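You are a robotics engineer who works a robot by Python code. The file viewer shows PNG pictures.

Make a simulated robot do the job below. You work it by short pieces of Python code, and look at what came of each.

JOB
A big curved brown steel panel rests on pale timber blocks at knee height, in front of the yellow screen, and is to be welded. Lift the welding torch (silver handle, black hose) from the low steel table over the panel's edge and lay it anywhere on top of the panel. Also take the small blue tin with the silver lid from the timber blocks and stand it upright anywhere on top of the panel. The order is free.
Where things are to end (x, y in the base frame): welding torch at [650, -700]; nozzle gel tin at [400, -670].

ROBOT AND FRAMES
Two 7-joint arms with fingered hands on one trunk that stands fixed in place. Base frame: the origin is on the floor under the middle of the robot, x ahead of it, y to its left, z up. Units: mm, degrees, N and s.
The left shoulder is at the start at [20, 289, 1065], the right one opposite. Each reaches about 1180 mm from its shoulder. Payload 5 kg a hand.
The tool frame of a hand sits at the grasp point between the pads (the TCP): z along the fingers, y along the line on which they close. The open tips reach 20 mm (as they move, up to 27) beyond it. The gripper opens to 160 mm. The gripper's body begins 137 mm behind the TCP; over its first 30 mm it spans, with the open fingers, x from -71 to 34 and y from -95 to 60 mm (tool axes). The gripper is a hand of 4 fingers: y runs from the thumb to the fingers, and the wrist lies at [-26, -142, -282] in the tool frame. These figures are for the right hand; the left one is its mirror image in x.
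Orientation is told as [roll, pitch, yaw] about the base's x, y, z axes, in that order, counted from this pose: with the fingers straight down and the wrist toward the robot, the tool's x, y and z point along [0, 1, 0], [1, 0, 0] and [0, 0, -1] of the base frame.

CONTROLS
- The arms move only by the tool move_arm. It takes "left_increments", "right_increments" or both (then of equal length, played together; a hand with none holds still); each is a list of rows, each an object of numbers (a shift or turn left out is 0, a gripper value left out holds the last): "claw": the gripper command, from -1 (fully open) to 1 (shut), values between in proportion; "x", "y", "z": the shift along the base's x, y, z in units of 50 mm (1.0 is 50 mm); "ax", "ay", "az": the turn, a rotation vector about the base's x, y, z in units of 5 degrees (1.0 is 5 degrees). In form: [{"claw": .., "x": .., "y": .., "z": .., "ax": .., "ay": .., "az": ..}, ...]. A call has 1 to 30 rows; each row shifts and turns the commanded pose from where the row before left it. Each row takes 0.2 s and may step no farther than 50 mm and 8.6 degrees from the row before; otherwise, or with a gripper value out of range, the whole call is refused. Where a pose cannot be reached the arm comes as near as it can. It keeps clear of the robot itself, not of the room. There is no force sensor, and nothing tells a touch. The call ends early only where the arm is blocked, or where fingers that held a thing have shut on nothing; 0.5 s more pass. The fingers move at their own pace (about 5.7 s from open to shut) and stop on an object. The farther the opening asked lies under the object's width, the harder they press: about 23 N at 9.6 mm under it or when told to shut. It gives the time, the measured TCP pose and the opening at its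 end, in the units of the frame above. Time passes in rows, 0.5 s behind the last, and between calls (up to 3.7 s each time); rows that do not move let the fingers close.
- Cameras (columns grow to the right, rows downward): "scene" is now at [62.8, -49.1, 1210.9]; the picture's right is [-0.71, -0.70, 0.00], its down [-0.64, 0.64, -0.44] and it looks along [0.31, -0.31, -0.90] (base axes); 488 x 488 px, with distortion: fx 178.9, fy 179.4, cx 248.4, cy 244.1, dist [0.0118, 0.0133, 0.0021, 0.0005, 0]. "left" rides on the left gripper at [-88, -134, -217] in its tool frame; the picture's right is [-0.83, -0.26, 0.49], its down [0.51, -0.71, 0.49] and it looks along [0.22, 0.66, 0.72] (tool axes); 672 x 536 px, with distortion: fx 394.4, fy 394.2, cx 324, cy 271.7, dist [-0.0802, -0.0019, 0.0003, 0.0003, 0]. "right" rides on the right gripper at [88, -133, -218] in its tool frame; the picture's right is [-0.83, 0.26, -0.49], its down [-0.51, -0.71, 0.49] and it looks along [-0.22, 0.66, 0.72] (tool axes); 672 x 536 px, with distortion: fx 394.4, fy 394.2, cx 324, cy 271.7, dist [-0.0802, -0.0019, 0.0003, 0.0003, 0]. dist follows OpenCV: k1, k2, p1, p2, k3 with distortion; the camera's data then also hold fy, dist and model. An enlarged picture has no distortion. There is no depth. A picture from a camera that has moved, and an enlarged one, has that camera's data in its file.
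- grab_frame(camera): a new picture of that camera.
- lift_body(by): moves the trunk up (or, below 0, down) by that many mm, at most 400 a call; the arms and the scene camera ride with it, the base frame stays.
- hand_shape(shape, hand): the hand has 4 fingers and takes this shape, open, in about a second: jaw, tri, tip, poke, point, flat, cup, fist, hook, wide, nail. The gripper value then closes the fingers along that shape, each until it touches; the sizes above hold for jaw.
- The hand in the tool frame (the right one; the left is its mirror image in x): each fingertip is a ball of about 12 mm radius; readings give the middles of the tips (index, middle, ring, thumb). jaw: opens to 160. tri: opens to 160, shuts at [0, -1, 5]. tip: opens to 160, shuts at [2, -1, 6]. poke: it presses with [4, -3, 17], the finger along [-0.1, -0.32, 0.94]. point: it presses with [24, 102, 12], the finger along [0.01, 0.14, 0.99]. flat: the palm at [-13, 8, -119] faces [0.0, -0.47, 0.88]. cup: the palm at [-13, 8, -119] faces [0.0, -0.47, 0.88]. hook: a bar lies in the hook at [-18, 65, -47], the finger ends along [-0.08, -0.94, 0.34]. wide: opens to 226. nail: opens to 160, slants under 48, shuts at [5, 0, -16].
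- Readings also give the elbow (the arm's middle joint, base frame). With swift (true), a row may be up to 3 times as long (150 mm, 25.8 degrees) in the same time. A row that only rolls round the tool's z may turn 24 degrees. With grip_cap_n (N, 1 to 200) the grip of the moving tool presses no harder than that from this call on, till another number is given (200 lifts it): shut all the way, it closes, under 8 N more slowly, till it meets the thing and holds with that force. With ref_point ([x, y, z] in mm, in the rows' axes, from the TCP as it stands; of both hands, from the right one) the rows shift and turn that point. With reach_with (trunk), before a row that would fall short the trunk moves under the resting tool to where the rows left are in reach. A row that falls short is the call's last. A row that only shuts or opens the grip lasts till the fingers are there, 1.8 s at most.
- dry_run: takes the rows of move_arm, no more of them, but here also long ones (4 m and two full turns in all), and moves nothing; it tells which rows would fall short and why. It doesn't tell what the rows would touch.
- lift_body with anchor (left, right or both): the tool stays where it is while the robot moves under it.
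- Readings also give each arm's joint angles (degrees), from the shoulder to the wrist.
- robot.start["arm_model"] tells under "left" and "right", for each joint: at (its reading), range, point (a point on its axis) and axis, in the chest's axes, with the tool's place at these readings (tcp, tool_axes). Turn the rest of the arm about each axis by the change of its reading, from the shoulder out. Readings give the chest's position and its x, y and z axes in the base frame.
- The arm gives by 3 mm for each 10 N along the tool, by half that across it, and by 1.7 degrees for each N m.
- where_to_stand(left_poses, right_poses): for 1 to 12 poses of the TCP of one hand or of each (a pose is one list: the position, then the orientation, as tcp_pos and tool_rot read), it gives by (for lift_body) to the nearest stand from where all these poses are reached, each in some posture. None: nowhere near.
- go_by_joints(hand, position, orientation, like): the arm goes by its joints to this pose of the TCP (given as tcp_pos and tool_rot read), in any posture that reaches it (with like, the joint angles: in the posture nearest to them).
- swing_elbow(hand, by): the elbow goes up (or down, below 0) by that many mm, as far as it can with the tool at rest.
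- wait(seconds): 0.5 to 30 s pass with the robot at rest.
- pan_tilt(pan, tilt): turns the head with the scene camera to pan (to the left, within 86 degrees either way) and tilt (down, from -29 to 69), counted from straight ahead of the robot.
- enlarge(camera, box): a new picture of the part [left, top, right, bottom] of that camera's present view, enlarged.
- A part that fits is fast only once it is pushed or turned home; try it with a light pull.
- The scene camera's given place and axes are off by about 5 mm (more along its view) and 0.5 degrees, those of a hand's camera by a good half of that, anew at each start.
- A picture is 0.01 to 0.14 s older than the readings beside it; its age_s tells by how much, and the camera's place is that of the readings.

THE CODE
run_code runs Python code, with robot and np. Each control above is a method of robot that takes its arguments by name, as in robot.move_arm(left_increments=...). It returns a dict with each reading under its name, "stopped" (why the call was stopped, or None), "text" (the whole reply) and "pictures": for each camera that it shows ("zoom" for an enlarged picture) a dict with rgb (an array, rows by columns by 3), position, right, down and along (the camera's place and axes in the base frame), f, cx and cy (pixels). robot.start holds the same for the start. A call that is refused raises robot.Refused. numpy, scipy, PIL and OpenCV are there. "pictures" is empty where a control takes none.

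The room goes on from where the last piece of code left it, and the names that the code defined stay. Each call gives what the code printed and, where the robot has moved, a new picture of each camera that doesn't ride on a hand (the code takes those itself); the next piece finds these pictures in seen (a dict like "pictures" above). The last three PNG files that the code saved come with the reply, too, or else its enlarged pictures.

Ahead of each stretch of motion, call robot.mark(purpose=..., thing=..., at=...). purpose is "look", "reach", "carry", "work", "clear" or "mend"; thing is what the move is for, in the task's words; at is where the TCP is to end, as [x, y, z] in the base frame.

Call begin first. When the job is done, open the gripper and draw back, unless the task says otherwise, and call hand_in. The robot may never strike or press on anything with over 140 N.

Request:
begin()

```text
The code runs in /workdir/runs/start0.
clock: 0.0
left_tcp_pos: [732.4, -33.2, 659.7]
left_tool_rot: [0.0, 0.1, 0.0]
left_width: 159.4
left_shape: jaw
left_fingertips: [[-10.6, 91.2, 4.9], [18.6, 92.8, 5.4], [48.8, 92.8, -0.2], [0.0, -93.4, 2.9]]
left_joint angles: [117.5, -4.2, 35.4, 92.4, 70.7, 37.8, -68.8]
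left_elbow: [427.9, 239.0, 1244.6]
right_tcp_pos: [425.1, -503.8, 717.0]
right_tool_rot: [0.1, 0.1, 0.0]
right_width: 159.5
right_shape: jaw
right_fingertips: [[11.0, 91.0, 5.1], [-19.4, 91.5, 5.7], [-48.0, 93.0, 0.2], [0.2, -92.8, 3.4]]
right_joint angles: [159.2, 30.4, -36.1, 140.8, -37.7, 27.6, -9.0]
right_elbow: [181.8, -533.9, 1407.6]
trunk travel left (down, up): [-67.0, 623.0]
chest position: [6.9, -3.4, 1064.1]
chest axes: [[1.0, 0.0004, -0.0066], [-0.0004, 1.0, 0.0033], [0.0066, -0.0033, 1.0]]
head pan, tilt: [-45.2, 63.8]
at 0 s; pictures: scene
```

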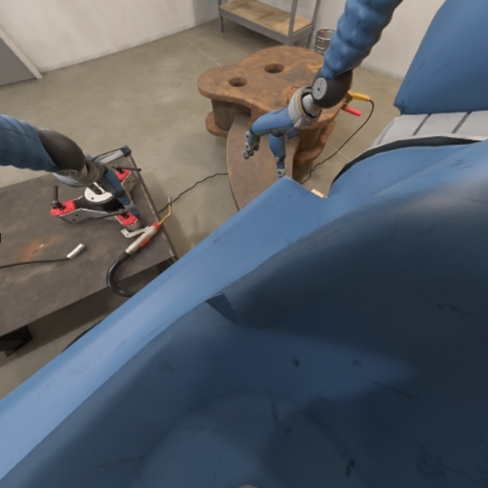

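```python
from PIL import Image
import json
print(robot.start.keys())
print(robot.start['arm_model'])
def save(p,name,s=1):
    im=Image.fromarray(p['rgb'])
    if s!=1: im=im.resize((int(im.width*s),int(im.height*s)),Image.LANCZOS)
    im.save(name)
def meta(p): return {k:v for k,v in p.items() if k!='rgb'}
P0={}
for c in ['scene','left','right']:
    r=robot.grab_frame(camera=c); P0[c]=r['pictures'][c]; print(meta(P0[c]))
    save(P0[c],c+'.png',2 if c=='scene' else 1.5)
```

```text
dict_keys(['stopped', 'text', 'clock', 'left_tcp_pos', 'left_tool_rot', 'left_width', 'left_shape', 'left_fingertips', 'left_joint angles', 'left_elbow', 'right_tcp_pos', 'right_tool_rot', 'right_width', 'right_shape', 'right_fingertips', 'right_joint angles', 'right_elbow', 'trunk travel left (down, up)', 'chest position', 'chest axes', 'head pan, tilt', 'pictures', 'arm_model'])
{'left': {'at': [117.48, -4.17, 35.35, 92.35, 70.65, 37.82, -68.78], 'range': [[-66.0, 170.0], [-23.0, 147.0], [-147.0, 147.0], [2.0, 144.0], [-164.0, 164.0], [-115.0, 115.0], [-172.0, 172.0]], 'point': [[13.0, 211.7, 0.3], [13.0, 292.5, 0.1], [131.3, 283.0, 62.6], [419.3, 240.6, 183.0], [490.9, 161.2, 98.0], [577.1, -0.5, -114.6], [610.8, -0.7, -158.2]], 'axis': [[0.0, -1.0, 0.0033], [-0.4672, 0.0029, 0.8841], [-0.8818, 0.0712, -0.4662], [0.3228, 0.8119, -0.4865], [-0.3073, 0.576, 0.7574], [0.7377, -0.3586, 0.572], [-0.6114, 0.0046, 0.7913]], 'slides': [False, False, False, False, False, False, False], 'tcp': [723.0, -28.5, -394.7], 'tool_axes': [[0.0, 1.0, -0.0058], [0.9999, 0.0001, 0.0121], [0.0121, -0.0058, -0.9999]]}, 'right': {'at': [159.23, 30.39, -36.08, 140.78, -37.7, 27.57, -9.01], 'range': [[-66.0, 170.0], [-23.0, 147.0], [-147.0, 147.0], [2.0, 144.0], [-164.0, 164.0], [-115.0, 115.0], [-172.0, 172.0]],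 'point': [[13.0, -204.8, 1.7], [13.0, -285.6, 1.9], [53.3, -353.1, 110.6], [170.0, -528.3, 344.9], [218.0, -544.1, 218.0], [268.7, -525.2, -57.4], [302.3, -525.4, -100.9]], 'axis': [[0.0, -1.0, 0.0033], [0.9373, -0.0012, -0.3484], [0.3006, -0.5032, 0.8102], [0.6945, 0.6977, 0.1757], [0.1805, 0.0674, -0.9813], [-0.1236, -0.9882, -0.0907], [0.6116, -0.0039, -0.7911]], 'slides': [False, False, False, False, False, False, False], 'tcp': [414.6, -500.2, -337.7], 'tool_axes': [[-0.0003, 1.0, -0.0052], [0.9999, 0.0003, 0.0124], [0.0124, -0.0052, -0.9999]]}}
{'position': array([  62.8,  -49.1, 1210.9]), 'right': array([-0.7095, -0.7048,  0.0024]), 'down': array([-0.6353,  0.6381, -0.4351]), 'along': array([ 0.3051, -0.3102, -0.9004]), 'f': 178.9, 'cx': 248.4, 'cy': 244.1, 'fy': 179.4, 'dist': array([0.0118, 0.0133, 0.0021, 0.0005, 0.    ]), 'model': 'radial', 'age_s': 0.022}
{'position': array([ 600.3, -119.1,  877.4]), 'right': array([-0.257 , -0.8345, -0.4873]), 'down': array([-0.7105,  0.5049, -0.4902]), 'along': array([ 0.6551,  0.2203, -0.7227]), 'f': 394.4, 'cx': 324.0, 'cy': 271.7, 'fy': 394.2, 'dist': array([-0.0802, -0.0019,  0.0003,  0.0003,  0.    ]), 'model': 'radial', 'age_s': 0.02}
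{'position': array([ 290.4, -416.9,  934.4]), 'right': array([ 0.2595, -0.8352,  0.4847]), 'down': array([-0.7108, -0.505 , -0.4896]), 'along': array([ 0.6538, -0.2175, -0.7248]), 'f': 394.4, 'cx': 324.0, 'cy': 271.7, 'fy': 394.2, 'dist': array([-0.0802, -0.0019,  0.0003,  0.0003,  0.    ]), 'model': 'radial', 'age_s': 0.019}
at 0 s; pictures: scene.png, left.png, right.png
```

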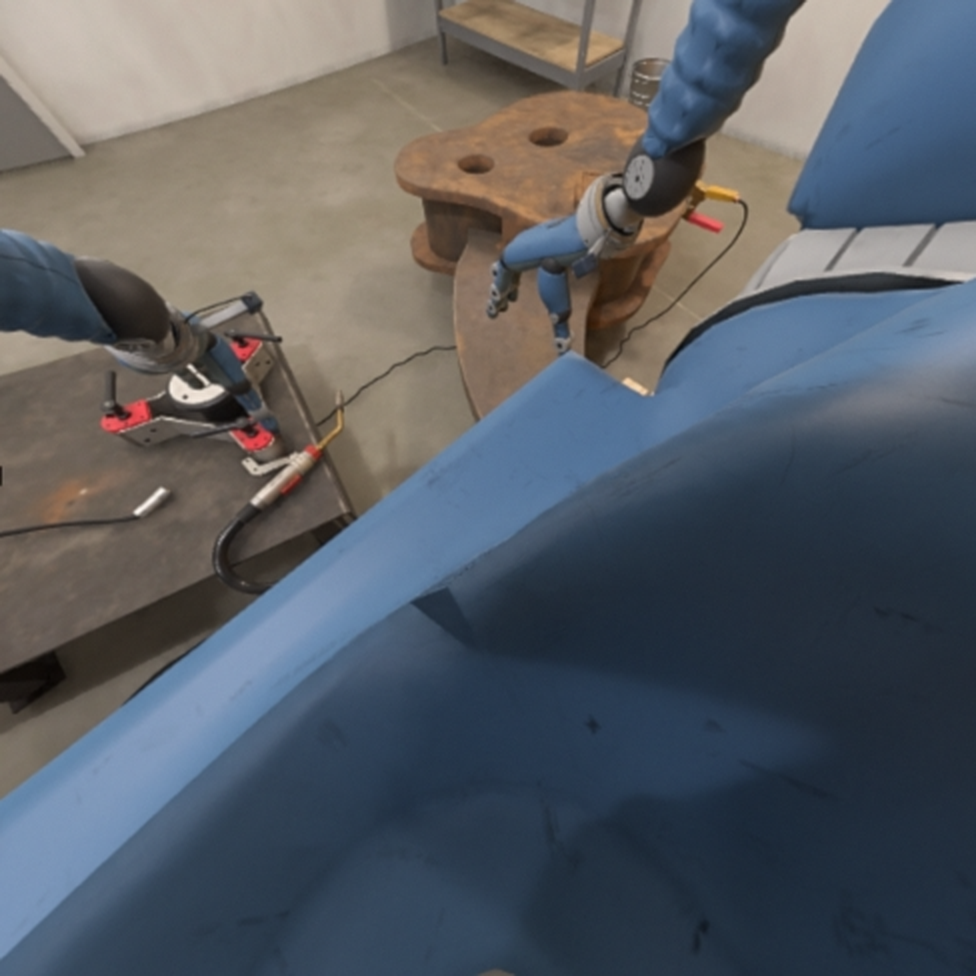

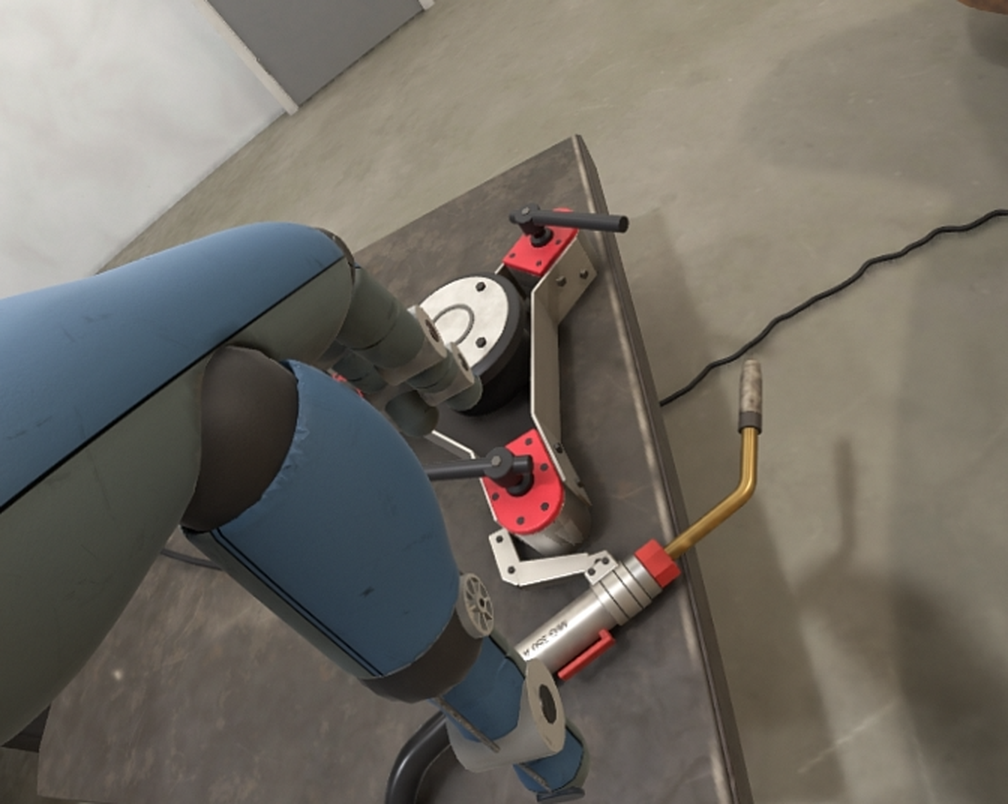

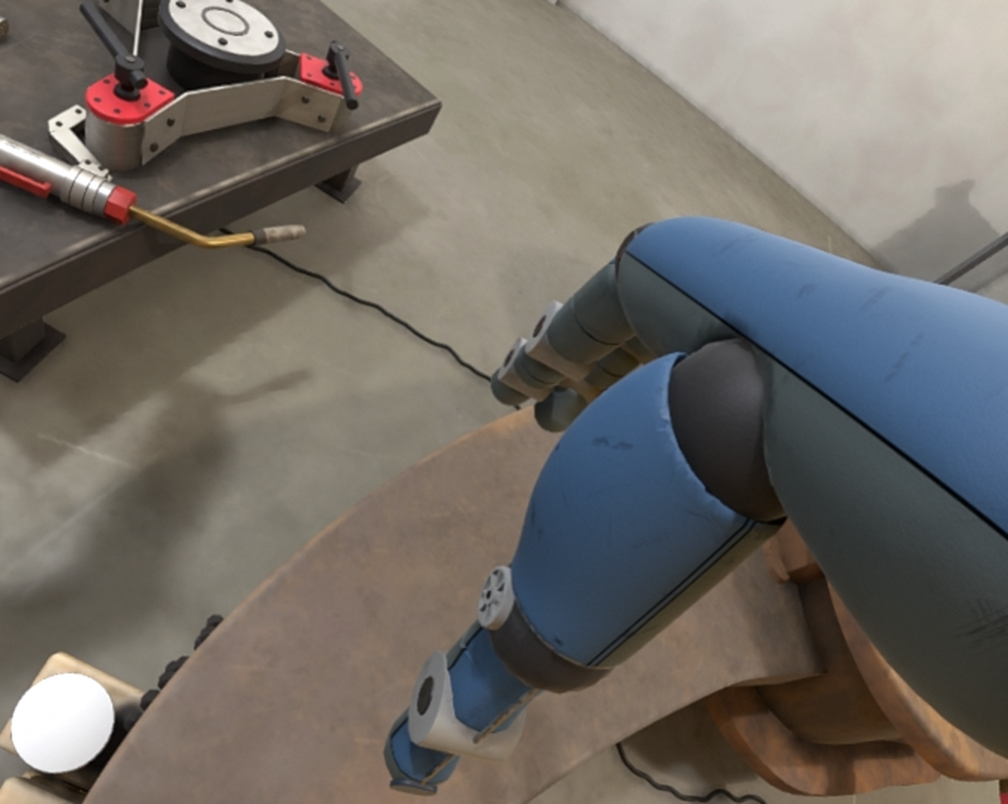

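```python
import cv2
def ray(p,u,v):
    d=p.get('dist',None)
    K=np.array([[p['f'],0,p['cx']],[0,p.get('fy',p['f']),p['cy']],[0,0,1]])
    if d is None: d=np.zeros(5)
    q=cv2.undistortPointsIter(np.array([[[u,v]]],float),K,np.array(d,float),None,None,(3,100,1e-9))[0,0]
    w=np.array(p['right'])*q[0]+np.array(p['down'])*q[1]+np.array(p['along'])
    return np.array(p['position'],float),w/np.linalg.norm(w)
def atz(p,u,v,z):
    o,w=ray(p,u,v); return o+w*(z-o[2])/w[2]
def tri(*obs):
    A=np.zeros((3,3));b=np.zeros(3);R=[]
    for p,u,v in obs:
        o,w=ray(p,u,v);M=np.eye(3)-np.outer(w,w);A+=M;b+=M@o;R.append((o,M))
    X=np.linalg.solve(A,b)
    return X.round(1),[round(float(np.linalg.norm(M@(X-o))),1) for o,M in R]
def proj(p,X):
    X=np.atleast_2d(np.array(X,float))-p['position']
    C=np.stack([X@p['right'],X@p['down'],X@p['along']],1)
    K=np.array([[p['f'],0,p['cx']],[0,p.get('fy',p['f']),p['cy']],[0,0,1]])
    d=p.get('dist',None)
    if d is None: d=np.zeros(5)
    return cv2.projectPoints(C,np.zeros(3),np.zeros(3),K,np.array(d,float))[0][:,0]
def zoom(c,box,name):
    r=robot.enlarge(camera=c,box=box); p=r['pictures']['zoom']; save(p,name); print(p['rgb'].shape,meta(p)); return p
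Zs=zoom('scene',[80,170,220,310],'z1.png')
Zl=zoom('left',[240,220,560,536],'z2.png')
Zr=zoom('right',[0,0,260,260],'z3.png')
```

```text
(488, 488, 3) {'position': array([  62.8,  -49.1, 1210.9]), 'right': array([-0.7095, -0.7048,  0.0024]), 'down': array([-0.6353,  0.6381, -0.4351]), 'along': array([ 0.3051, -0.3102, -0.9004]), 'f': 626.4, 'cx': 583.1, 'cy': 258.8, 'age_s': 0.022}
(538, 672, 3) {'position': array([ 600.3, -119.1,  877.4]), 'right': array([-0.257 , -0.8345, -0.4873]), 'down': array([-0.7105,  0.5049, -0.4902]), 'along': array([ 0.6551,  0.2203, -0.7227]), 'f': 624.1, 'cx': 203.3, 'cy': 84.5, 'age_s': 0.02}
(538, 672, 3) {'position': array([ 290.4, -416.9,  934.4]), 'right': array([ 0.2595, -0.8352,  0.4847]), 'down': array([-0.7108, -0.505 , -0.4896]), 'along': array([ 0.6538, -0.2175, -0.7248]), 'f': 707.5, 'cx': 726.2, 'cy': 558.5, 'age_s': 0.019}
at 0 s; pictures: z1.png, z2.png, z3.png
```

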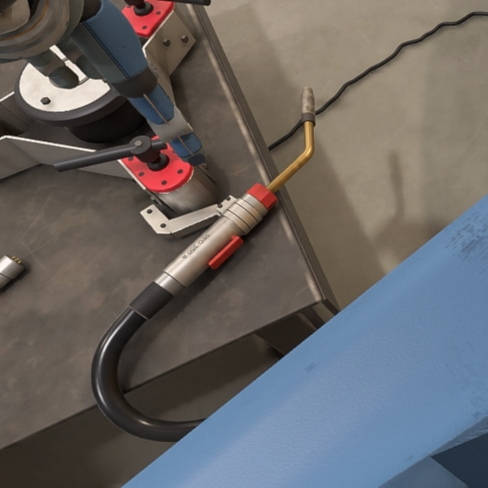

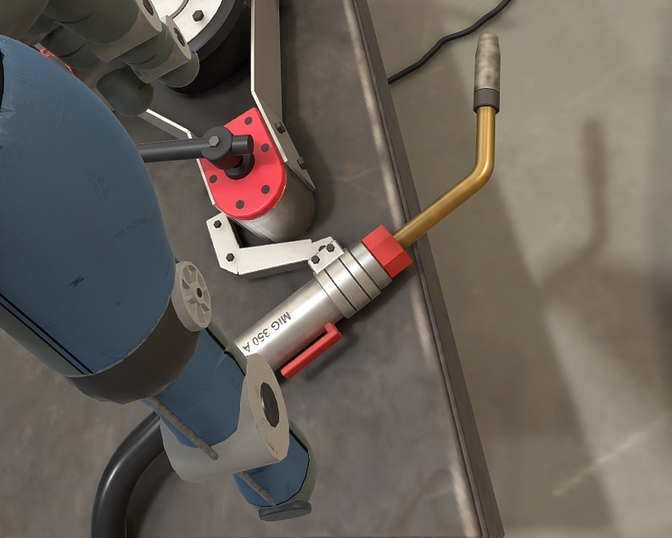

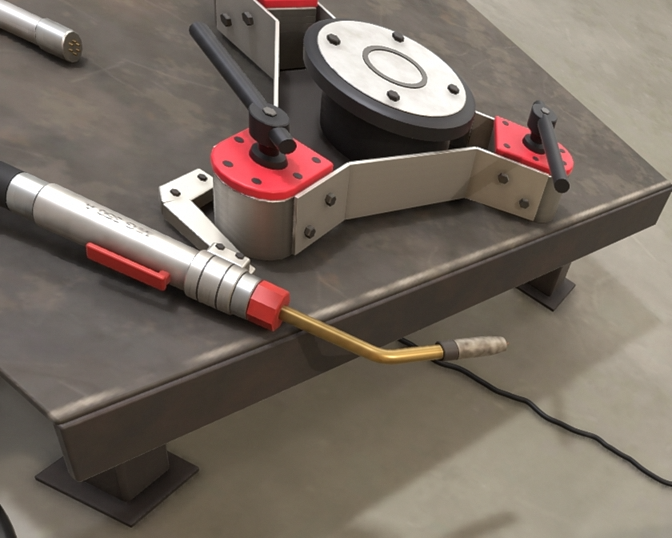

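```python
print('tip',tri((Zs,308,88),(Zl,488,35),(Zr,507,344)))
print('bend',tri((Zs,310,152),(Zl,484,175),(Zr,379,355)))
print('neckbase',tri((Zs,271,189),(Zl,399,240),(Zr,283,314)))
print('rear',tri((Zs,163,289),(Zr,14,188)))
print('table corner',tri((Zs,325,302),(Zr,52,418)))
print('trig rear',tri((Zs,211,267),(Zl,284,373),(Zr,88,250)))
print('trig front',tri((Zs,241,240),(Zl,338,332),(Zr,164,281)))
print('bracket bolt1',tri((Zs,149,210),(Zl,218,224),(Zr,202,178)))
print('bracket bolt2',tri((Zs,160,223),(Zl,230,257),(Zr,174,193)))
print('table far corner',tri((P0['left'],577/1.5,136/1.5),(P0['right'],441/1.5,102/1.5)))
print('lever bolt',tri((Zs,138,145),(Zl,214,141),(Zr,269,111)))
Zs2=zoom('scene',[190,30,380,220],'z1.png')
Zr2=zoom('right',[0,376,200,536],'z2.png')
Zs3=zoom('scene',[0,200,200,400],'z3.png')
```

```text
tip (array([ 976.2, -248.4,  304.2]), [3.0, 2.5, 1.1])
bend (array([ 837.9, -165.9,  322.3]), [3.2, 2.5, 2.6])
neckbase (array([817.9, -76. , 325.2]), [4.7, 4.2, 3.9])
rear (array([764.8, 132.1, 344.2]), [1.9, 1.9])
table corner (array([604.7, -25.2, 303.9]), [2.4, 2.4])
trig rear (array([757.9,  65.8, 330.5]), [2.1, 2.0, 2.3])
trig front (array([769.8,   7.9, 329.1]), [2.0, 2.0, 0.4])
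bracket bolt1 (array([918.8,  82.7, 328.4]), [3.4, 2.0, 3.7])
bracket bolt2 (array([879.4,  81.1, 330.2]), [5.5, 1.6, 5.3])
table far corner (array([1573.7, -270.5,  293.6]), [0.9, 0.9])
lever bolt (array([932.3,  22.5, 436.5]), [1.4, 1.7, 1.4])
(488, 488, 3) {'position': array([  62.8,  -49.1, 1210.9]), 'right': array([-0.7095, -0.7048,  0.0024]), 'down': array([-0.6353,  0.6381, -0.4351]), 'along': array([ 0.3051, -0.3102, -0.9004]), 'f': 463.0, 'cx': 151.0, 'cy': 542.1, 'age_s': 0.022}
(538, 672, 3) {'position': array([ 290.4, -416.9,  934.4]), 'right': array([ 0.2595, -0.8352,  0.4847]), 'down': array([-0.7108, -0.505 , -0.4896]), 'along': array([ 0.6538, -0.2175, -0.7248]), 'f': 1088.7, 'cx': 1018.5, 'cy': -292.1, 'age_s': 0.019}
(488, 488, 3) {'position': array([  62.8,  -49.1, 1210.9]), 'right': array([-0.7095, -0.7048,  0.0024]), 'down': array([-0.6353,  0.6381, -0.4351]), 'along': array([ 0.3051, -0.3102, -0.9004]), 'f': 445.4, 'cx': 584.6, 'cy': 109.5, 'age_s': 0.022}
at 0 s; pictures: z1.png, z2.png, z3.png
```

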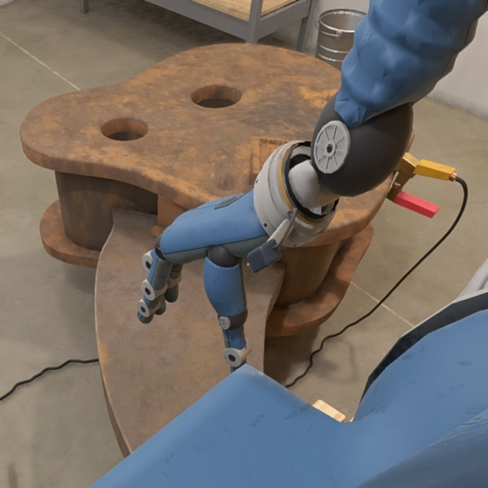

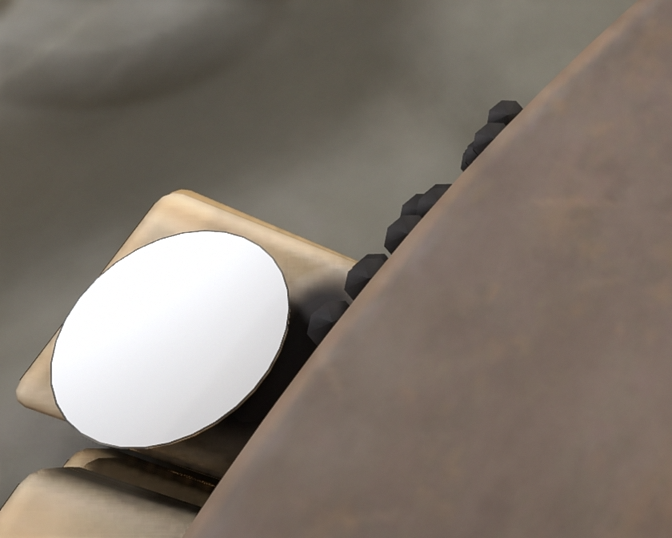

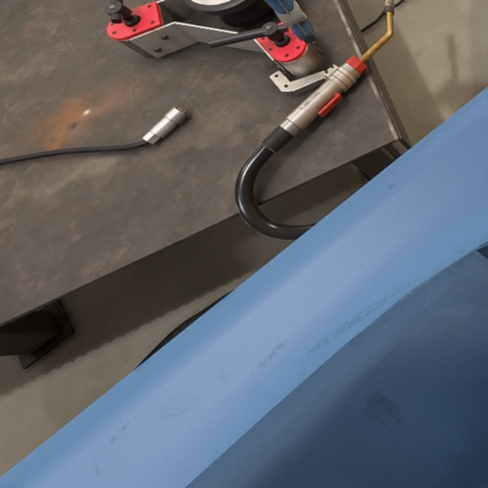

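```python
Zr3=zoom('right',[0,230,400,536],'z1.png')
Zr4=zoom('right',[350,280,672,536],'z2.png')
Zs4=zoom('scene',[215,105,335,225],'z3.png')
er=[(532,405),(470,433),(400,474),(330,526),(270,580),(220,630),(160,697),(120,748),(85,800)]
es=[(113,212),(104,240),(97,275),(95,310),(98,350),(105,390),(117,425),(130,452)]
for z in [380,420,460,500]:
    print(z)
    print([tuple(atz(P0['right'],u/1.5,v/1.5,z)[:2].round()) for u,v in er])
    print([tuple(atz(Zs2,u,v,z)[:2].round()) for u,v in es])
    print('tin',atz(Zr2,170,340,z))
```

```text
(538, 672, 3) {'position': array([ 290.4, -416.9,  934.4]), 'right': array([ 0.2595, -0.8352,  0.4847]), 'down': array([-0.7108, -0.505 , -0.4896]), 'along': array([ 0.6538, -0.2175, -0.7248]), 'f': 591.6, 'cx': 552.9, 'cy': 76.8, 'age_s': 0.019}
(538, 672, 3) {'position': array([ 290.4, -416.9,  934.4]), 'right': array([ 0.2595, -0.8352,  0.4847]), 'down': array([-0.7108, -0.505 , -0.4896]), 'along': array([ 0.6538, -0.2175, -0.7248]), 'f': 704.1, 'cx': -46.5, 'cy': -11.6, 'age_s': 0.019}
(488, 488, 3) {'position': array([  62.8,  -49.1, 1210.9]), 'right': array([-0.7095, -0.7048,  0.0024]), 'down': array([-0.6353,  0.6381, -0.4351]), 'along': array([ 0.3051, -0.3102, -0.9004]), 'f': 729.5, 'cx': 136.0, 'cy': 563.5, 'age_s': 0.022}
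380
[(np.float64(838.0), np.float64(-644.0)), (np.float64(740.0), np.float64(-575.0)), (np.float64(640.0), np.float64(-516.0)), (np.float64(547.0), np.float64(-474.0)), (np.float64(473.0), np.float64(-447.0)), (np.float64(416.0), np.float64(-430.0)), (np.float64(351.0), np.float64(-414.0)), (np.float64(308.0), np.float64(-407.0)), (np.float64(268.0), np.float64(-403.0))]
[(np.float64(1212.0), np.float64(-1045.0)), (np.float64(1129.0), np.float64(-932.0)), (np.float64(1028.0), np.float64(-811.0)), (np.float64(926.0), np.float64(-712.0)), (np.float64(813.0), np.float64(-619.0)), (np.float64(704.0), np.float64(-542.0)), (np.float64(607.0), np.float64(-490.0)), (np.float64(532.0), np.float64(-459.0))]
tin [ 305.93578797 -360.84272591  380.        ]
420
[(np.float64(799.0), np.float64(-627.0)), (np.float64(708.0), np.float64(-564.0)), (np.float64(614.0), np.float64(-509.0)), (np.float64(529.0), np.float64(-469.0)), (np.float64(460.0), np.float64(-445.0)), (np.float64(407.0), np.float64(-429.0)), (np.float64(347.0), np.float64(-414.0)), (np.float64(307.0), np.float64(-407.0)), (np.float64(270.0), np.float64(-404.0))]
[(np.float64(1156.0), np.float64(-997.0)), (np.float64(1078.0), np.float64(-889.0)), (np.float64(981.0), np.float64(-775.0)), (np.float64(885.0), np.float64(-680.0)), (np.float64(777.0), np.float64(-592.0)), (np.float64(673.0), np.float64(-519.0)), (np.float64(581.0), np.float64(-469.0)), (np.float64(510.0), np.float64(-439.0))]
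tin [ 304.81487975 -364.88726228  420.        ]
460
[(np.float64(759.0), np.float64(-611.0)), (np.float64(676.0), np.float64(-552.0)), (np.float64(589.0), np.float64(-502.0)), (np.float64(510.0), np.float64(-465.0)), (np.float64(447.0), np.float64(-443.0)), (np.float64(398.0), np.float64(-428.0)), (np.float64(342.0), np.float64(-414.0)), (np.float64(306.0), np.float64(-408.0)), (np.float64(272.0), np.float64(-405.0))]
[(np.float64(1101.0), np.float64(-949.0)), (np.float64(1027.0), np.float64(-847.0)), (np.float64(935.0), np.float64(-738.0)), (np.float64(843.0), np.float64(-648.0)), (np.float64(740.0), np.float64(-564.0)), (np.float64(642.0), np.float64(-495.0)), (np.float64(555.0), np.float64(-448.0)), (np.float64(487.0), np.float64(-419.0))]
tin [ 303.69397152 -368.93179865  460.        ]
500
[(np.float64(720.0), np.float64(-595.0)), (np.float64(643.0), np.float64(-541.0)), (np.float64(564.0), np.float64(-495.0)), (np.float64(492.0), np.float64(-461.0)), (np.float64(434.0), np.float64(-440.0)), (np.float64(389.0), np.float64(-427.0)), (np.float64(338.0), np.float64(-415.0)), (np.float64(304.0), np.float64(-409.0)), (np.float64(273.0), np.float64(-406.0))]
[(np.float64(1046.0), np.float64(-901.0)), (np.float64(975.0), np.float64(-804.0)), (np.float64(888.0), np.float64(-701.0)), (np.float64(802.0), np.float64(-617.0)), (np.float64(704.0), np.float64(-537.0)), (np.float64(611.0), np.float64(-471.0)), (np.float64(529.0), np.float64(-427.0)), (np.float64(464.0), np.float64(-400.0))]
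tin [ 302.5730633  -372.97633502  500.        ]
at 0 s; pictures: z1.png, z2.png, z3.png
```

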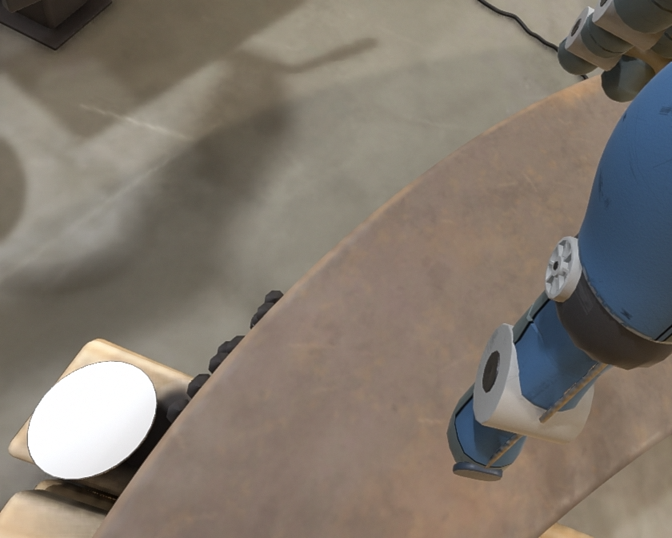

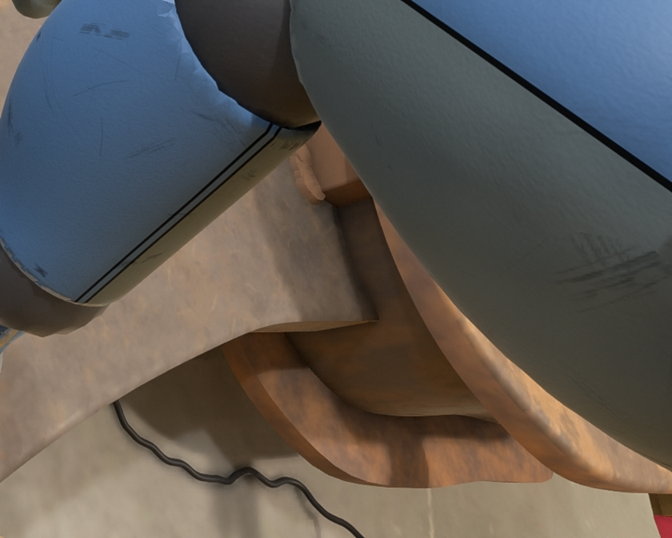

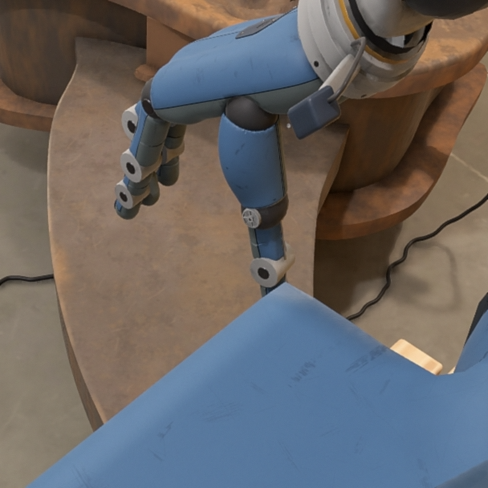

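```python
np.set_printoptions(suppress=True,precision=2,linewidth=160)
print(tri((Zs4,349,127),(Zr4,378,320)))
es=[(55,150),(49,200),(53,270),(66,330),(85,380),(105,421)]
from scipy.interpolate import interp1d
for z in [400,420,430,440,450,460,480]:
    A=np.array([atz(P0['right'],u/1.5,v/1.5,z)[:2] for u,v in er]); B=np.array([atz(Zs4,u,v,z)[:2] for u,v in es])
    f=interp1d(A[:,0],A[:,1],kind='quadratic',bounds_error=False)
    A2=np.array([atz(Zr4,u,v,z)[:2] for u,v in [(0,482),(60,438),(115,401),(170,370),(222,344),(260,328)]]); B2=np.array([atz(Zs4,u,v,z)[:2] for u,v in [(318,215),(315,240),(313,290)]])
    f2=interp1d(A2[:,0],A2[:,1],kind='quadratic',bounds_error=False)
    print(z,B[:,1]-f(B[:,0]),B2[:,1]-f2(B2[:,0]))
def ortho(p,z,x0=0,x1=1300,y0=-1200,y1=500,s=0.6,grid=100):
    W=int((y1-y0)*s);H=int((x1-x0)*s)
    ys=y1-np.arange(W)/s; xs=x1-np.arange(H)/s
    Y,X=np.meshgrid(ys,xs); Pn=np.stack([X.ravel(),Y.ravel(),np.full(X.size,z)],1)
    D=Pn-p['position']; C=np.stack([D@p['right'],D@p['down'],D@p['along']],1)
    a=C[:,0]/C[:,2]; b=C[:,1]/C[:,2]; r2=a*a+b*b
    d=p.get('dist',np.zeros(5)); k=1+d[0]*r2+d[1]*r2*r2
    u=(a*k+2*d[2]*a*b+d[3]*(r2+2*a*a))*p['f']+p['cx']; v=(b*k+d[2]*(r2+2*b*b)+2*d[3]*a*b)*p.get('fy',p['f'])+p['cy']
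    bad=(C[:,2]<=0)|((r2>2.5)&(d[0]<0)); u[bad]=-9
    im=cv2.remap(p['rgb'],u.reshape(H,W).astype('f4'),v.reshape(H,W).astype('f4'),cv2.INTER_CUBIC)
    ov=im.copy()
    for x in range(int(np.ceil(x0/grid)*grid),x1+1,grid):
        cv2.line(ov,(0,int((x1-x)*s)),(W,int((x1-x)*s)),(0,255,0),1); 
    for y in range(int(np.ceil(y0/grid)*grid),y1+1,grid):
        cv2.line(ov,(int((y1-y)*s),0),(int((y1-y)*s),H),(0,255,0),1)
    im=cv2.addWeighted(im,.75,ov,.25,0)
    for x in range(int(np.ceil(x0/grid)*grid),x1+1,grid): cv2.putText(im,str(x),(0,int((x1-x)*s)),0,.4,(255,255,0))
    for y in range(int(np.ceil(y0/grid)*grid),y1+1,grid): cv2.putText(im,str(y),(int((y1-y)*s),12),0,.4,(255,255,0))
    return im
Image.fromarray(ortho(P0['scene'],440)).save('o1.png')
Image.fromarray(ortho(P0['right'],440)).save('o2.png')
Image.fromarray(ortho(Zs,327,450,1100,-300,350,1.5,50)).save('o3.png')
```

```text
(array([  709.8, -1263.5,   347.5]), [1.3, 1.3])
400 [  nan   nan 13.87 15.34 13.38 12.63] [-6.61 -3.45 -1.1 ]
420 [  nan   nan 20.62 22.06 20.29 19.77] [-7.38 -4.07 -1.38]
430 [  nan   nan 24.   25.42 23.74 23.34] [-7.76 -4.38 -1.51]
440 [  nan   nan 27.38 28.78 27.2  26.92] [-8.14 -4.69 -1.62]
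450 [  nan   nan 30.75 32.14 30.66 30.5 ] [-8.51 -4.99 -1.72]
460 [  nan   nan 34.13 35.5  34.11 34.09] [-8.88 -5.29 -1.81]
480 [  nan   nan 40.88 42.22 41.04 41.26] [-9.6  -5.88 -1.95]
at 0 s; pictures: o1.png, o2.png, o3.png
```

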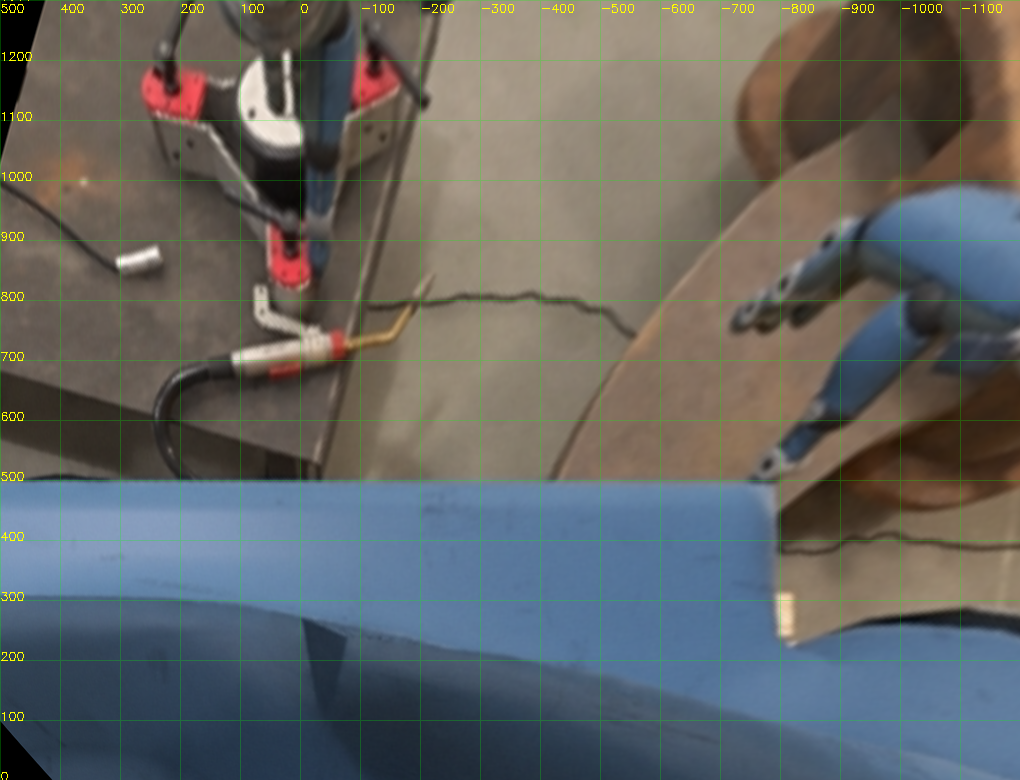

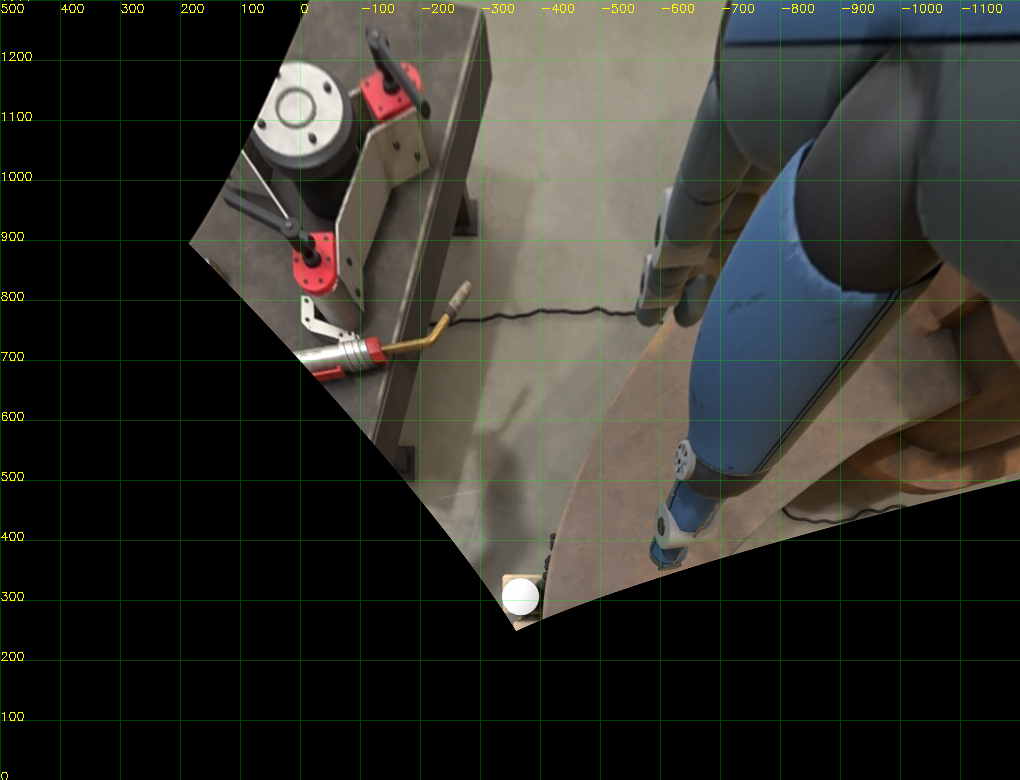

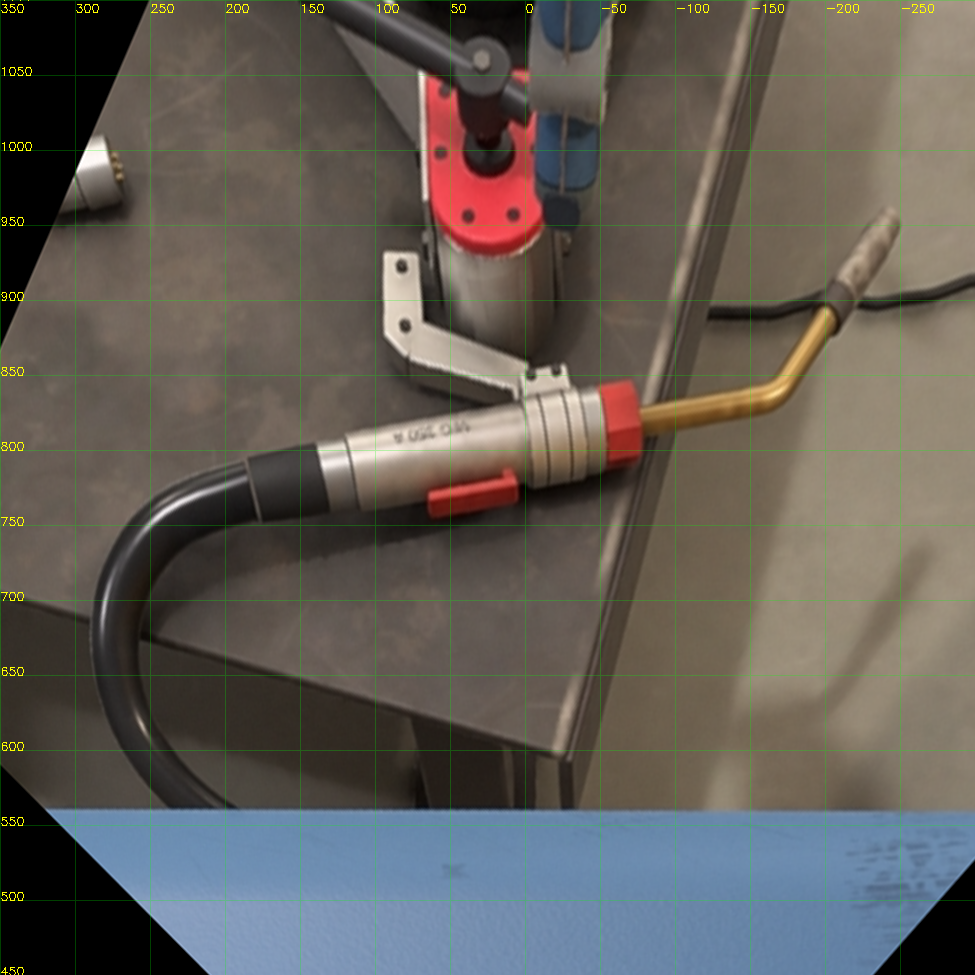

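```python
robot.mark(purpose='look',thing='welding torch hose and nozzle gel tin',at=[425,-504,717])
r=robot.pan_tilt(pan=-5,tilt=50); print(r['text'])
S1=robot.grab_frame(camera='scene')['pictures']['scene']; print(meta(S1)); save(S1,'scene.png',2)
```

```text
clock: 1.5
left_tcp_pos: [732.1, -33.4, 659.6]
left_tool_rot: [0.1, 0.1, 0.0]
left_width: 159.4
left_shape: jaw
left_fingertips: [[-10.6, 91.2, 4.9], [18.6, 92.8, 5.4], [48.8, 92.8, -0.2], [0.0, -93.4, 2.9]]
left_joint angles: [117.5, -4.2, 35.3, 92.3, 70.8, 37.8, -68.9]
left_elbow: [427.2, 235.1, 1247.3]
right_tcp_pos: [425.4, -503.8, 717.1]
right_tool_rot: [0.1, 0.2, 0.0]
right_width: 159.5
right_shape: jaw
right_fingertips: [[11.0, 91.0, 5.1], [-19.4, 91.5, 5.7], [-48.0, 93.0, 0.2], [0.2, -92.8, 3.4]]
right_joint angles: [159.3, 30.4, -36.0, 140.7, -37.7, 27.4, -8.9]
right_elbow: [177.9, -532.9, 1403.5]
trunk travel left (down, up): [-67.0, 623.0]
chest position: [6.9, -3.4, 1064.1]
chest axes: [[1.0, 0.0, -0.0066], [0.0, 1.0, 0.0033], [0.0066, -0.0033, 1.0]]
head pan, tilt: [-4.9, 49.9]
{'position': array([  97.1,  -10.8, 1228.3]), 'right': array([-0.09, -1.  , -0.  ]), 'down': array([-0.77,  0.07, -0.64]), 'along': array([ 0.64, -0.05, -0.77]), 'f': 178.9, 'cx': 248.4, 'cy': 244.1, 'fy': 179.4, 'dist': array([0.01, 0.01, 0.  , 0.  , 0.  ]), 'model': 'radial', 'age_s': 0.029}
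at 1 s; pictures: scene, scene.png
```

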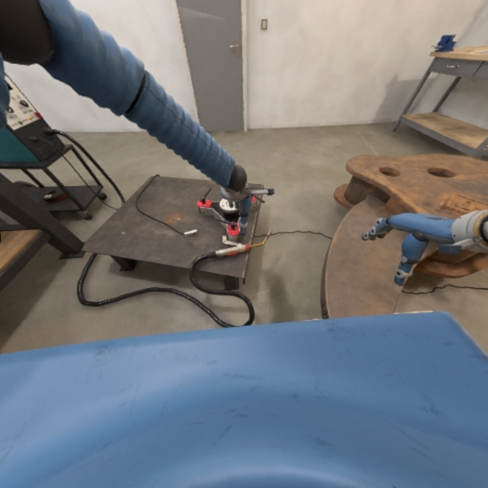

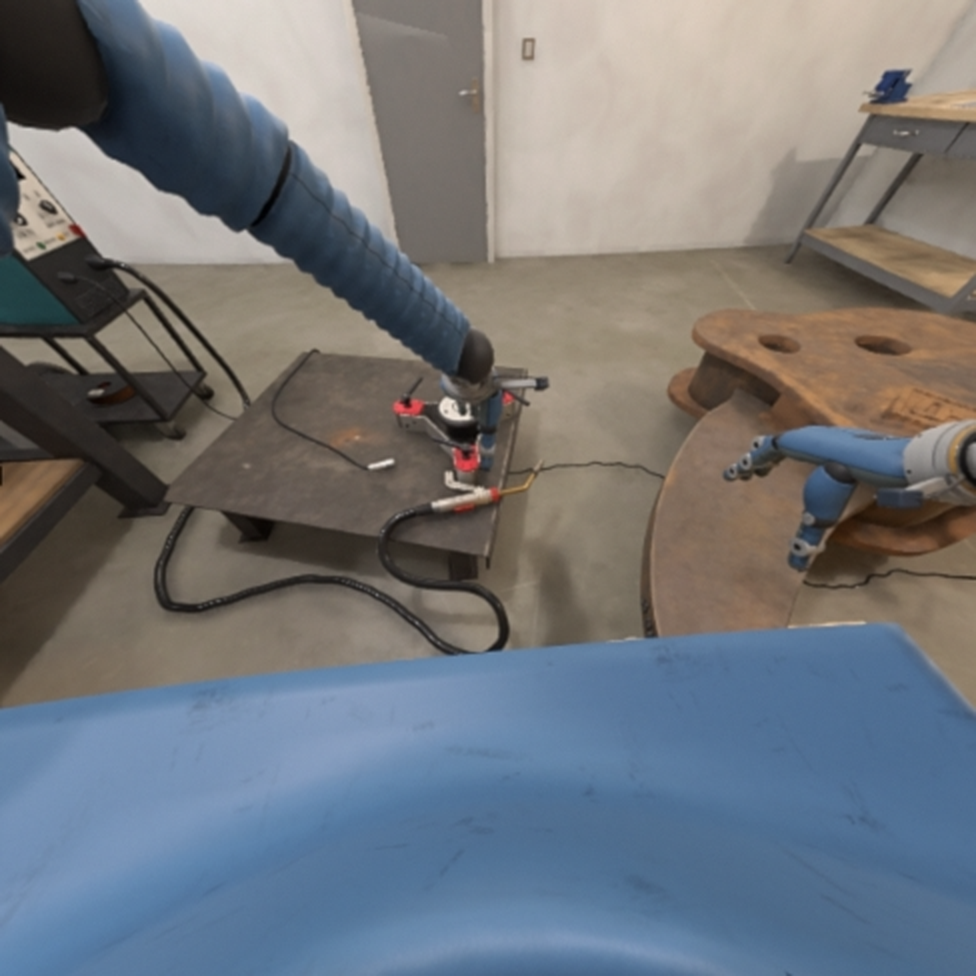

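```python
Z5=zoom('scene',[170,210,290,330],'z1.png');save(Z5,'z1.png',2)
Z6=zoom('scene',[290,180,440,330],'z2.png');save(Z6,'z2.png',2)
Z7=zoom('scene',[275,260,355,340],'z3.png');save(Z7,'z3.png',2)
```

```text
(488, 488, 3) {'position': array([  97.1,  -10.8, 1228.3]), 'right': array([-0.09, -1.  , -0.  ]), 'down': array([-0.77,  0.07, -0.64]), 'along': array([ 0.64, -0.05, -0.77]), 'f': 728.5, 'cx': 318.6, 'cy': 139.9, 'age_s': 0.029}
(488, 488, 3) {'position': array([  97.1,  -10.8, 1228.3]), 'right': array([-0.09, -1.  , -0.  ]), 'down': array([-0.77,  0.07, -0.64]), 'along': array([ 0.64, -0.05, -0.77]), 'f': 586.4, 'cx': -128.8, 'cy': 209.3, 'age_s': 0.029}
(488, 488, 3) {'position': array([  97.1,  -10.8, 1228.3]), 'right': array([-0.09, -1.  , -0.  ]), 'down': array([-0.77,  0.07, -0.64]), 'along': array([ 0.64, -0.05, -0.77]), 'f': 1099.2, 'cx': -162.5, 'cy': -95.5, 'age_s': 0.029}
at 1 s; pictures: z1.png, z2.png, z3.png
```

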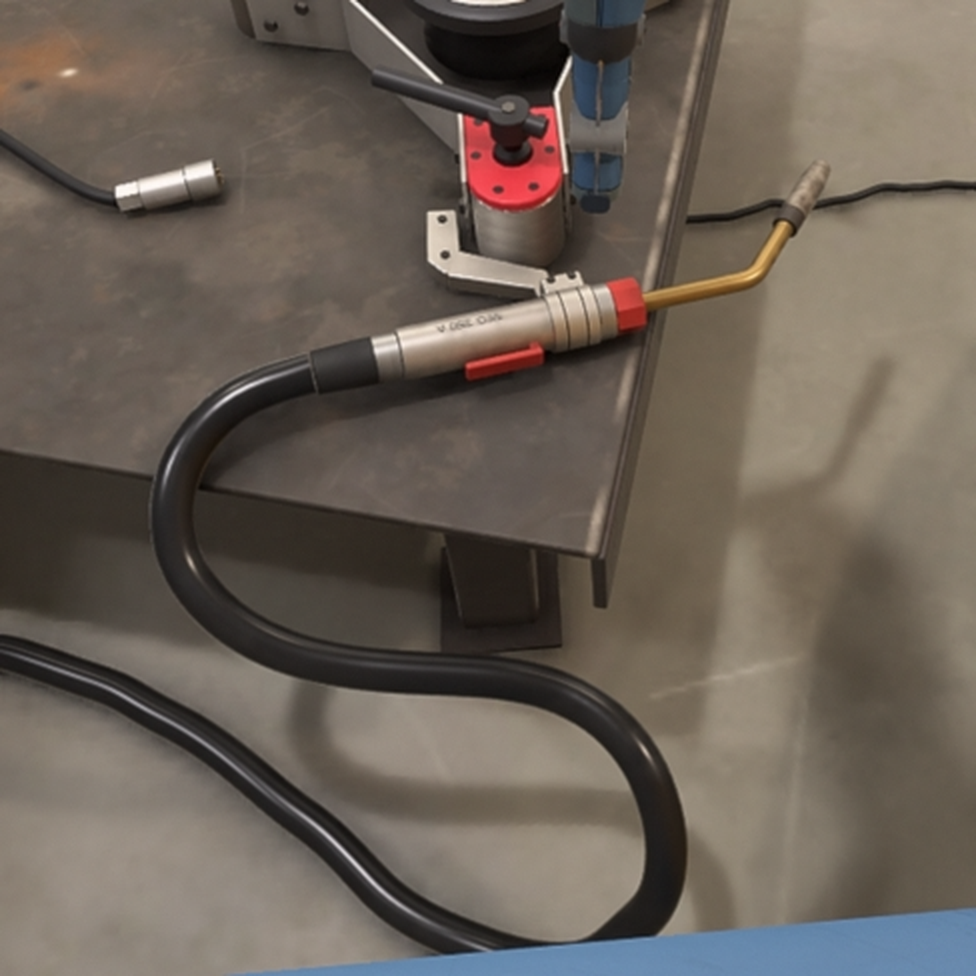

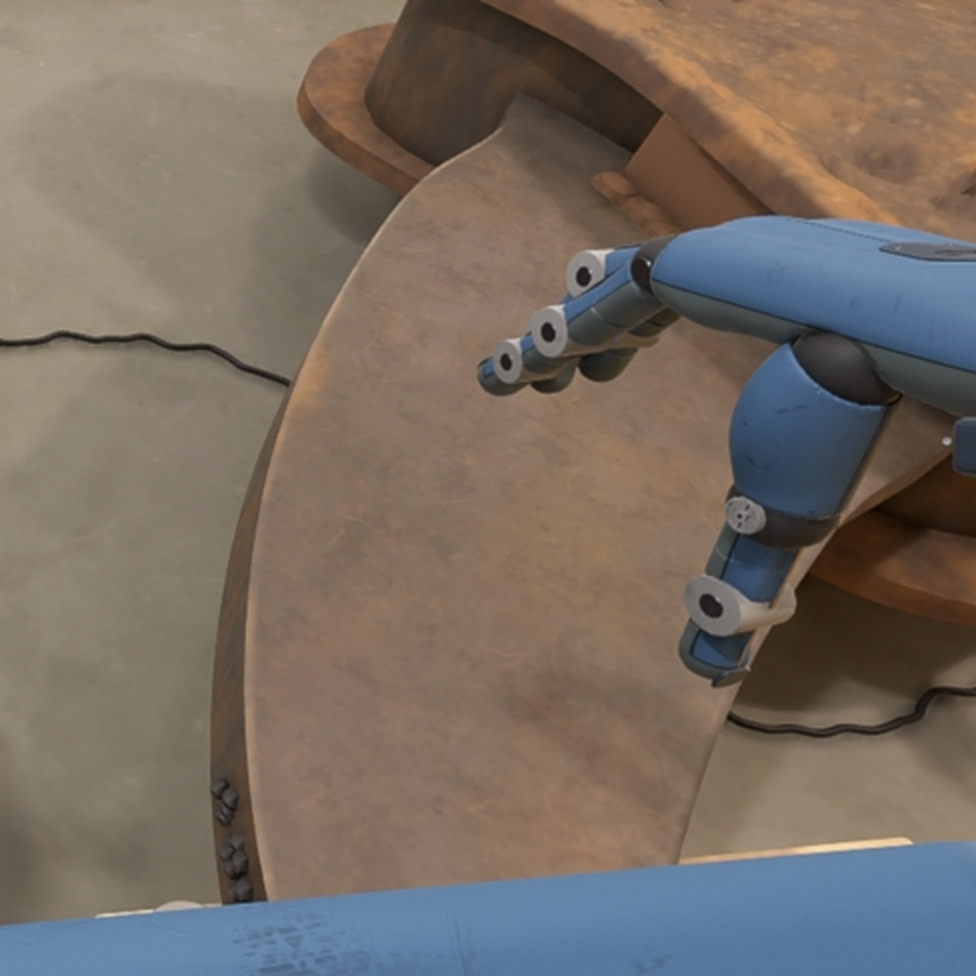

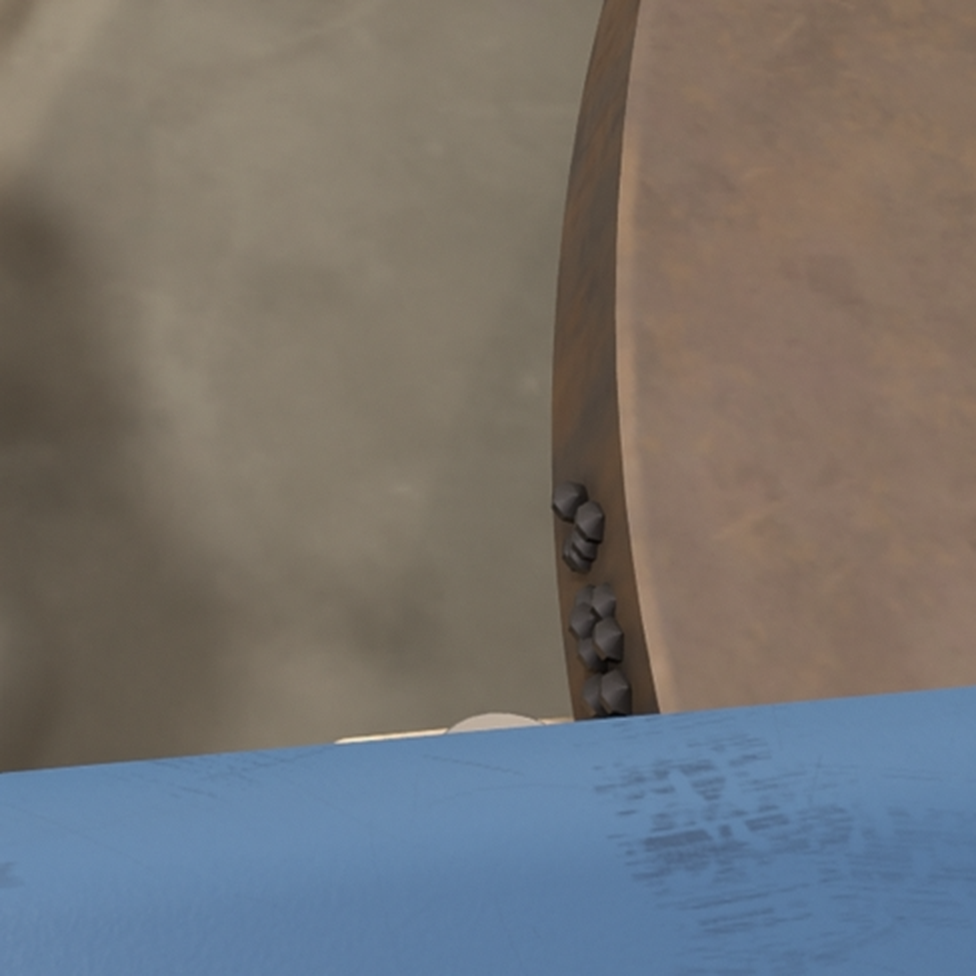

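```python
from scipy.optimize import least_squares
g=Zr2['rgb'].min(2)>200
n,lab,st,_=cv2.connectedComponentsWithStats(g.astype('u1')); k=1+st[1:,4].argmax()
cnt=max(cv2.findContours((lab==k).astype('u1'),cv2.RETR_EXTERNAL,cv2.CHAIN_APPROX_NONE)[0],key=len)[:,0][::12]
arc=[(449/2,731/2),(460/2,721/2),(478/2,714/2),(497/2,712/2),(520/2,715/2),(540/2,723/2)]
def res(q):
    return [np.linalg.norm(atz(Zr2,u,v,q[2])[:2]-q[:2])-q[3] for u,v in cnt]+[np.linalg.norm(atz(Z7,u,v,q[2])[:2]-q[:2])-q[3] for u,v in arc]
s=least_squares(res,[305,-355,320,38]);print(s.x,np.abs(s.fun).max(),s.fun[-6:])
print('timber',tri((Z7,335/2,739/2),(Zr2,175,190)))
print('weld',tri((Z7,567/2,499/2),(Zr2,507,116)))
print('panel corner',tri((Z6,517/2,94/2),(Zs4,77,37)))
es6=[(300,360),(280,425),(260,510),(247,600),(245,700),(252,800),(267,895)]
for z in [320,340,350,360,370,380,400]:
    A=np.array([atz(P0['right'],u/1.5,v/1.5,z)[:2] for u,v in er]); B=np.array([atz(Z6,u/2,v/2,z)[:2] for u,v in es6])
    f=interp1d(A[:,0],A[:,1],kind='quadratic',bounds_error=False)
    A2=np.array([atz(Zr4,u,v,z)[:2] for u,v in [(0,482),(60,438),(115,401),(170,370),(222,344),(260,328)]]); B2=np.array([atz(Z6,u/2,v/2,z)[:2] for u,v in [(728,712),(703,780),(680,860),(810,570)]])
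    f2=interp1d(A2[:,0],A2[:,1],kind='quadratic',bounds_error=False)
    print(z,B[:,1]-f(B[:,0]),B2[:,1]-f2(B2[:,0]))
Image.fromarray(ortho(S1,355,100,1300,-1200,600,0.6)).save('o1.png')
Image.fromarray(ortho(P0['right'],355,200,900,-1000,-200,1.2,50)).save('o2.png')
Image.fromarray(ortho(S1,15,100,2300,-800,2200,0.35,200)).save('o3.png')
```

```text
[ 309.96 -356.06  331.73   37.27] 2.553318397142867 [ 2.18  2.55  2.09  1.39  0.46 -0.78]
timber (array([ 362. , -311.3,  262.3]), [1.3, 1.3])
weld (array([ 438.3, -424.4,  307.4]), [1.4, 1.4])
panel corner (array([ 1372.8, -1186.9,   273. ]), [2.2, 2.2])
320 [ -9.64 -13.47 -14.41 -12.84 -12.07 -12.37 -13.99] [-1.27 -3.1    nan -4.33]
340 [-1.55 -5.43 -6.41 -4.81 -3.92 -4.05 -5.39] [ 0.3  -1.32   nan -3.19]
350 [ 2.49 -1.41 -2.41 -0.8   0.15  0.11 -1.08] [ 1.09 -0.43   nan -2.62]
360 [6.54 2.61 1.59 3.21 4.23 4.27 3.24] [ 1.88  0.47   nan -2.05]
370 [10.58  6.63  5.59  7.22  8.3   8.44  7.56] [ 2.67  1.37   nan -1.47]
380 [14.63 10.65  9.59 11.24 12.38 12.61 11.88] [ 3.46  2.27   nan -0.9 ]
400 [22.73 18.69 17.6  19.26 20.54 20.95 20.55] [5.06 4.08  nan 0.25]
at 1 s; pictures: o1.png, o2.png, o3.png
```

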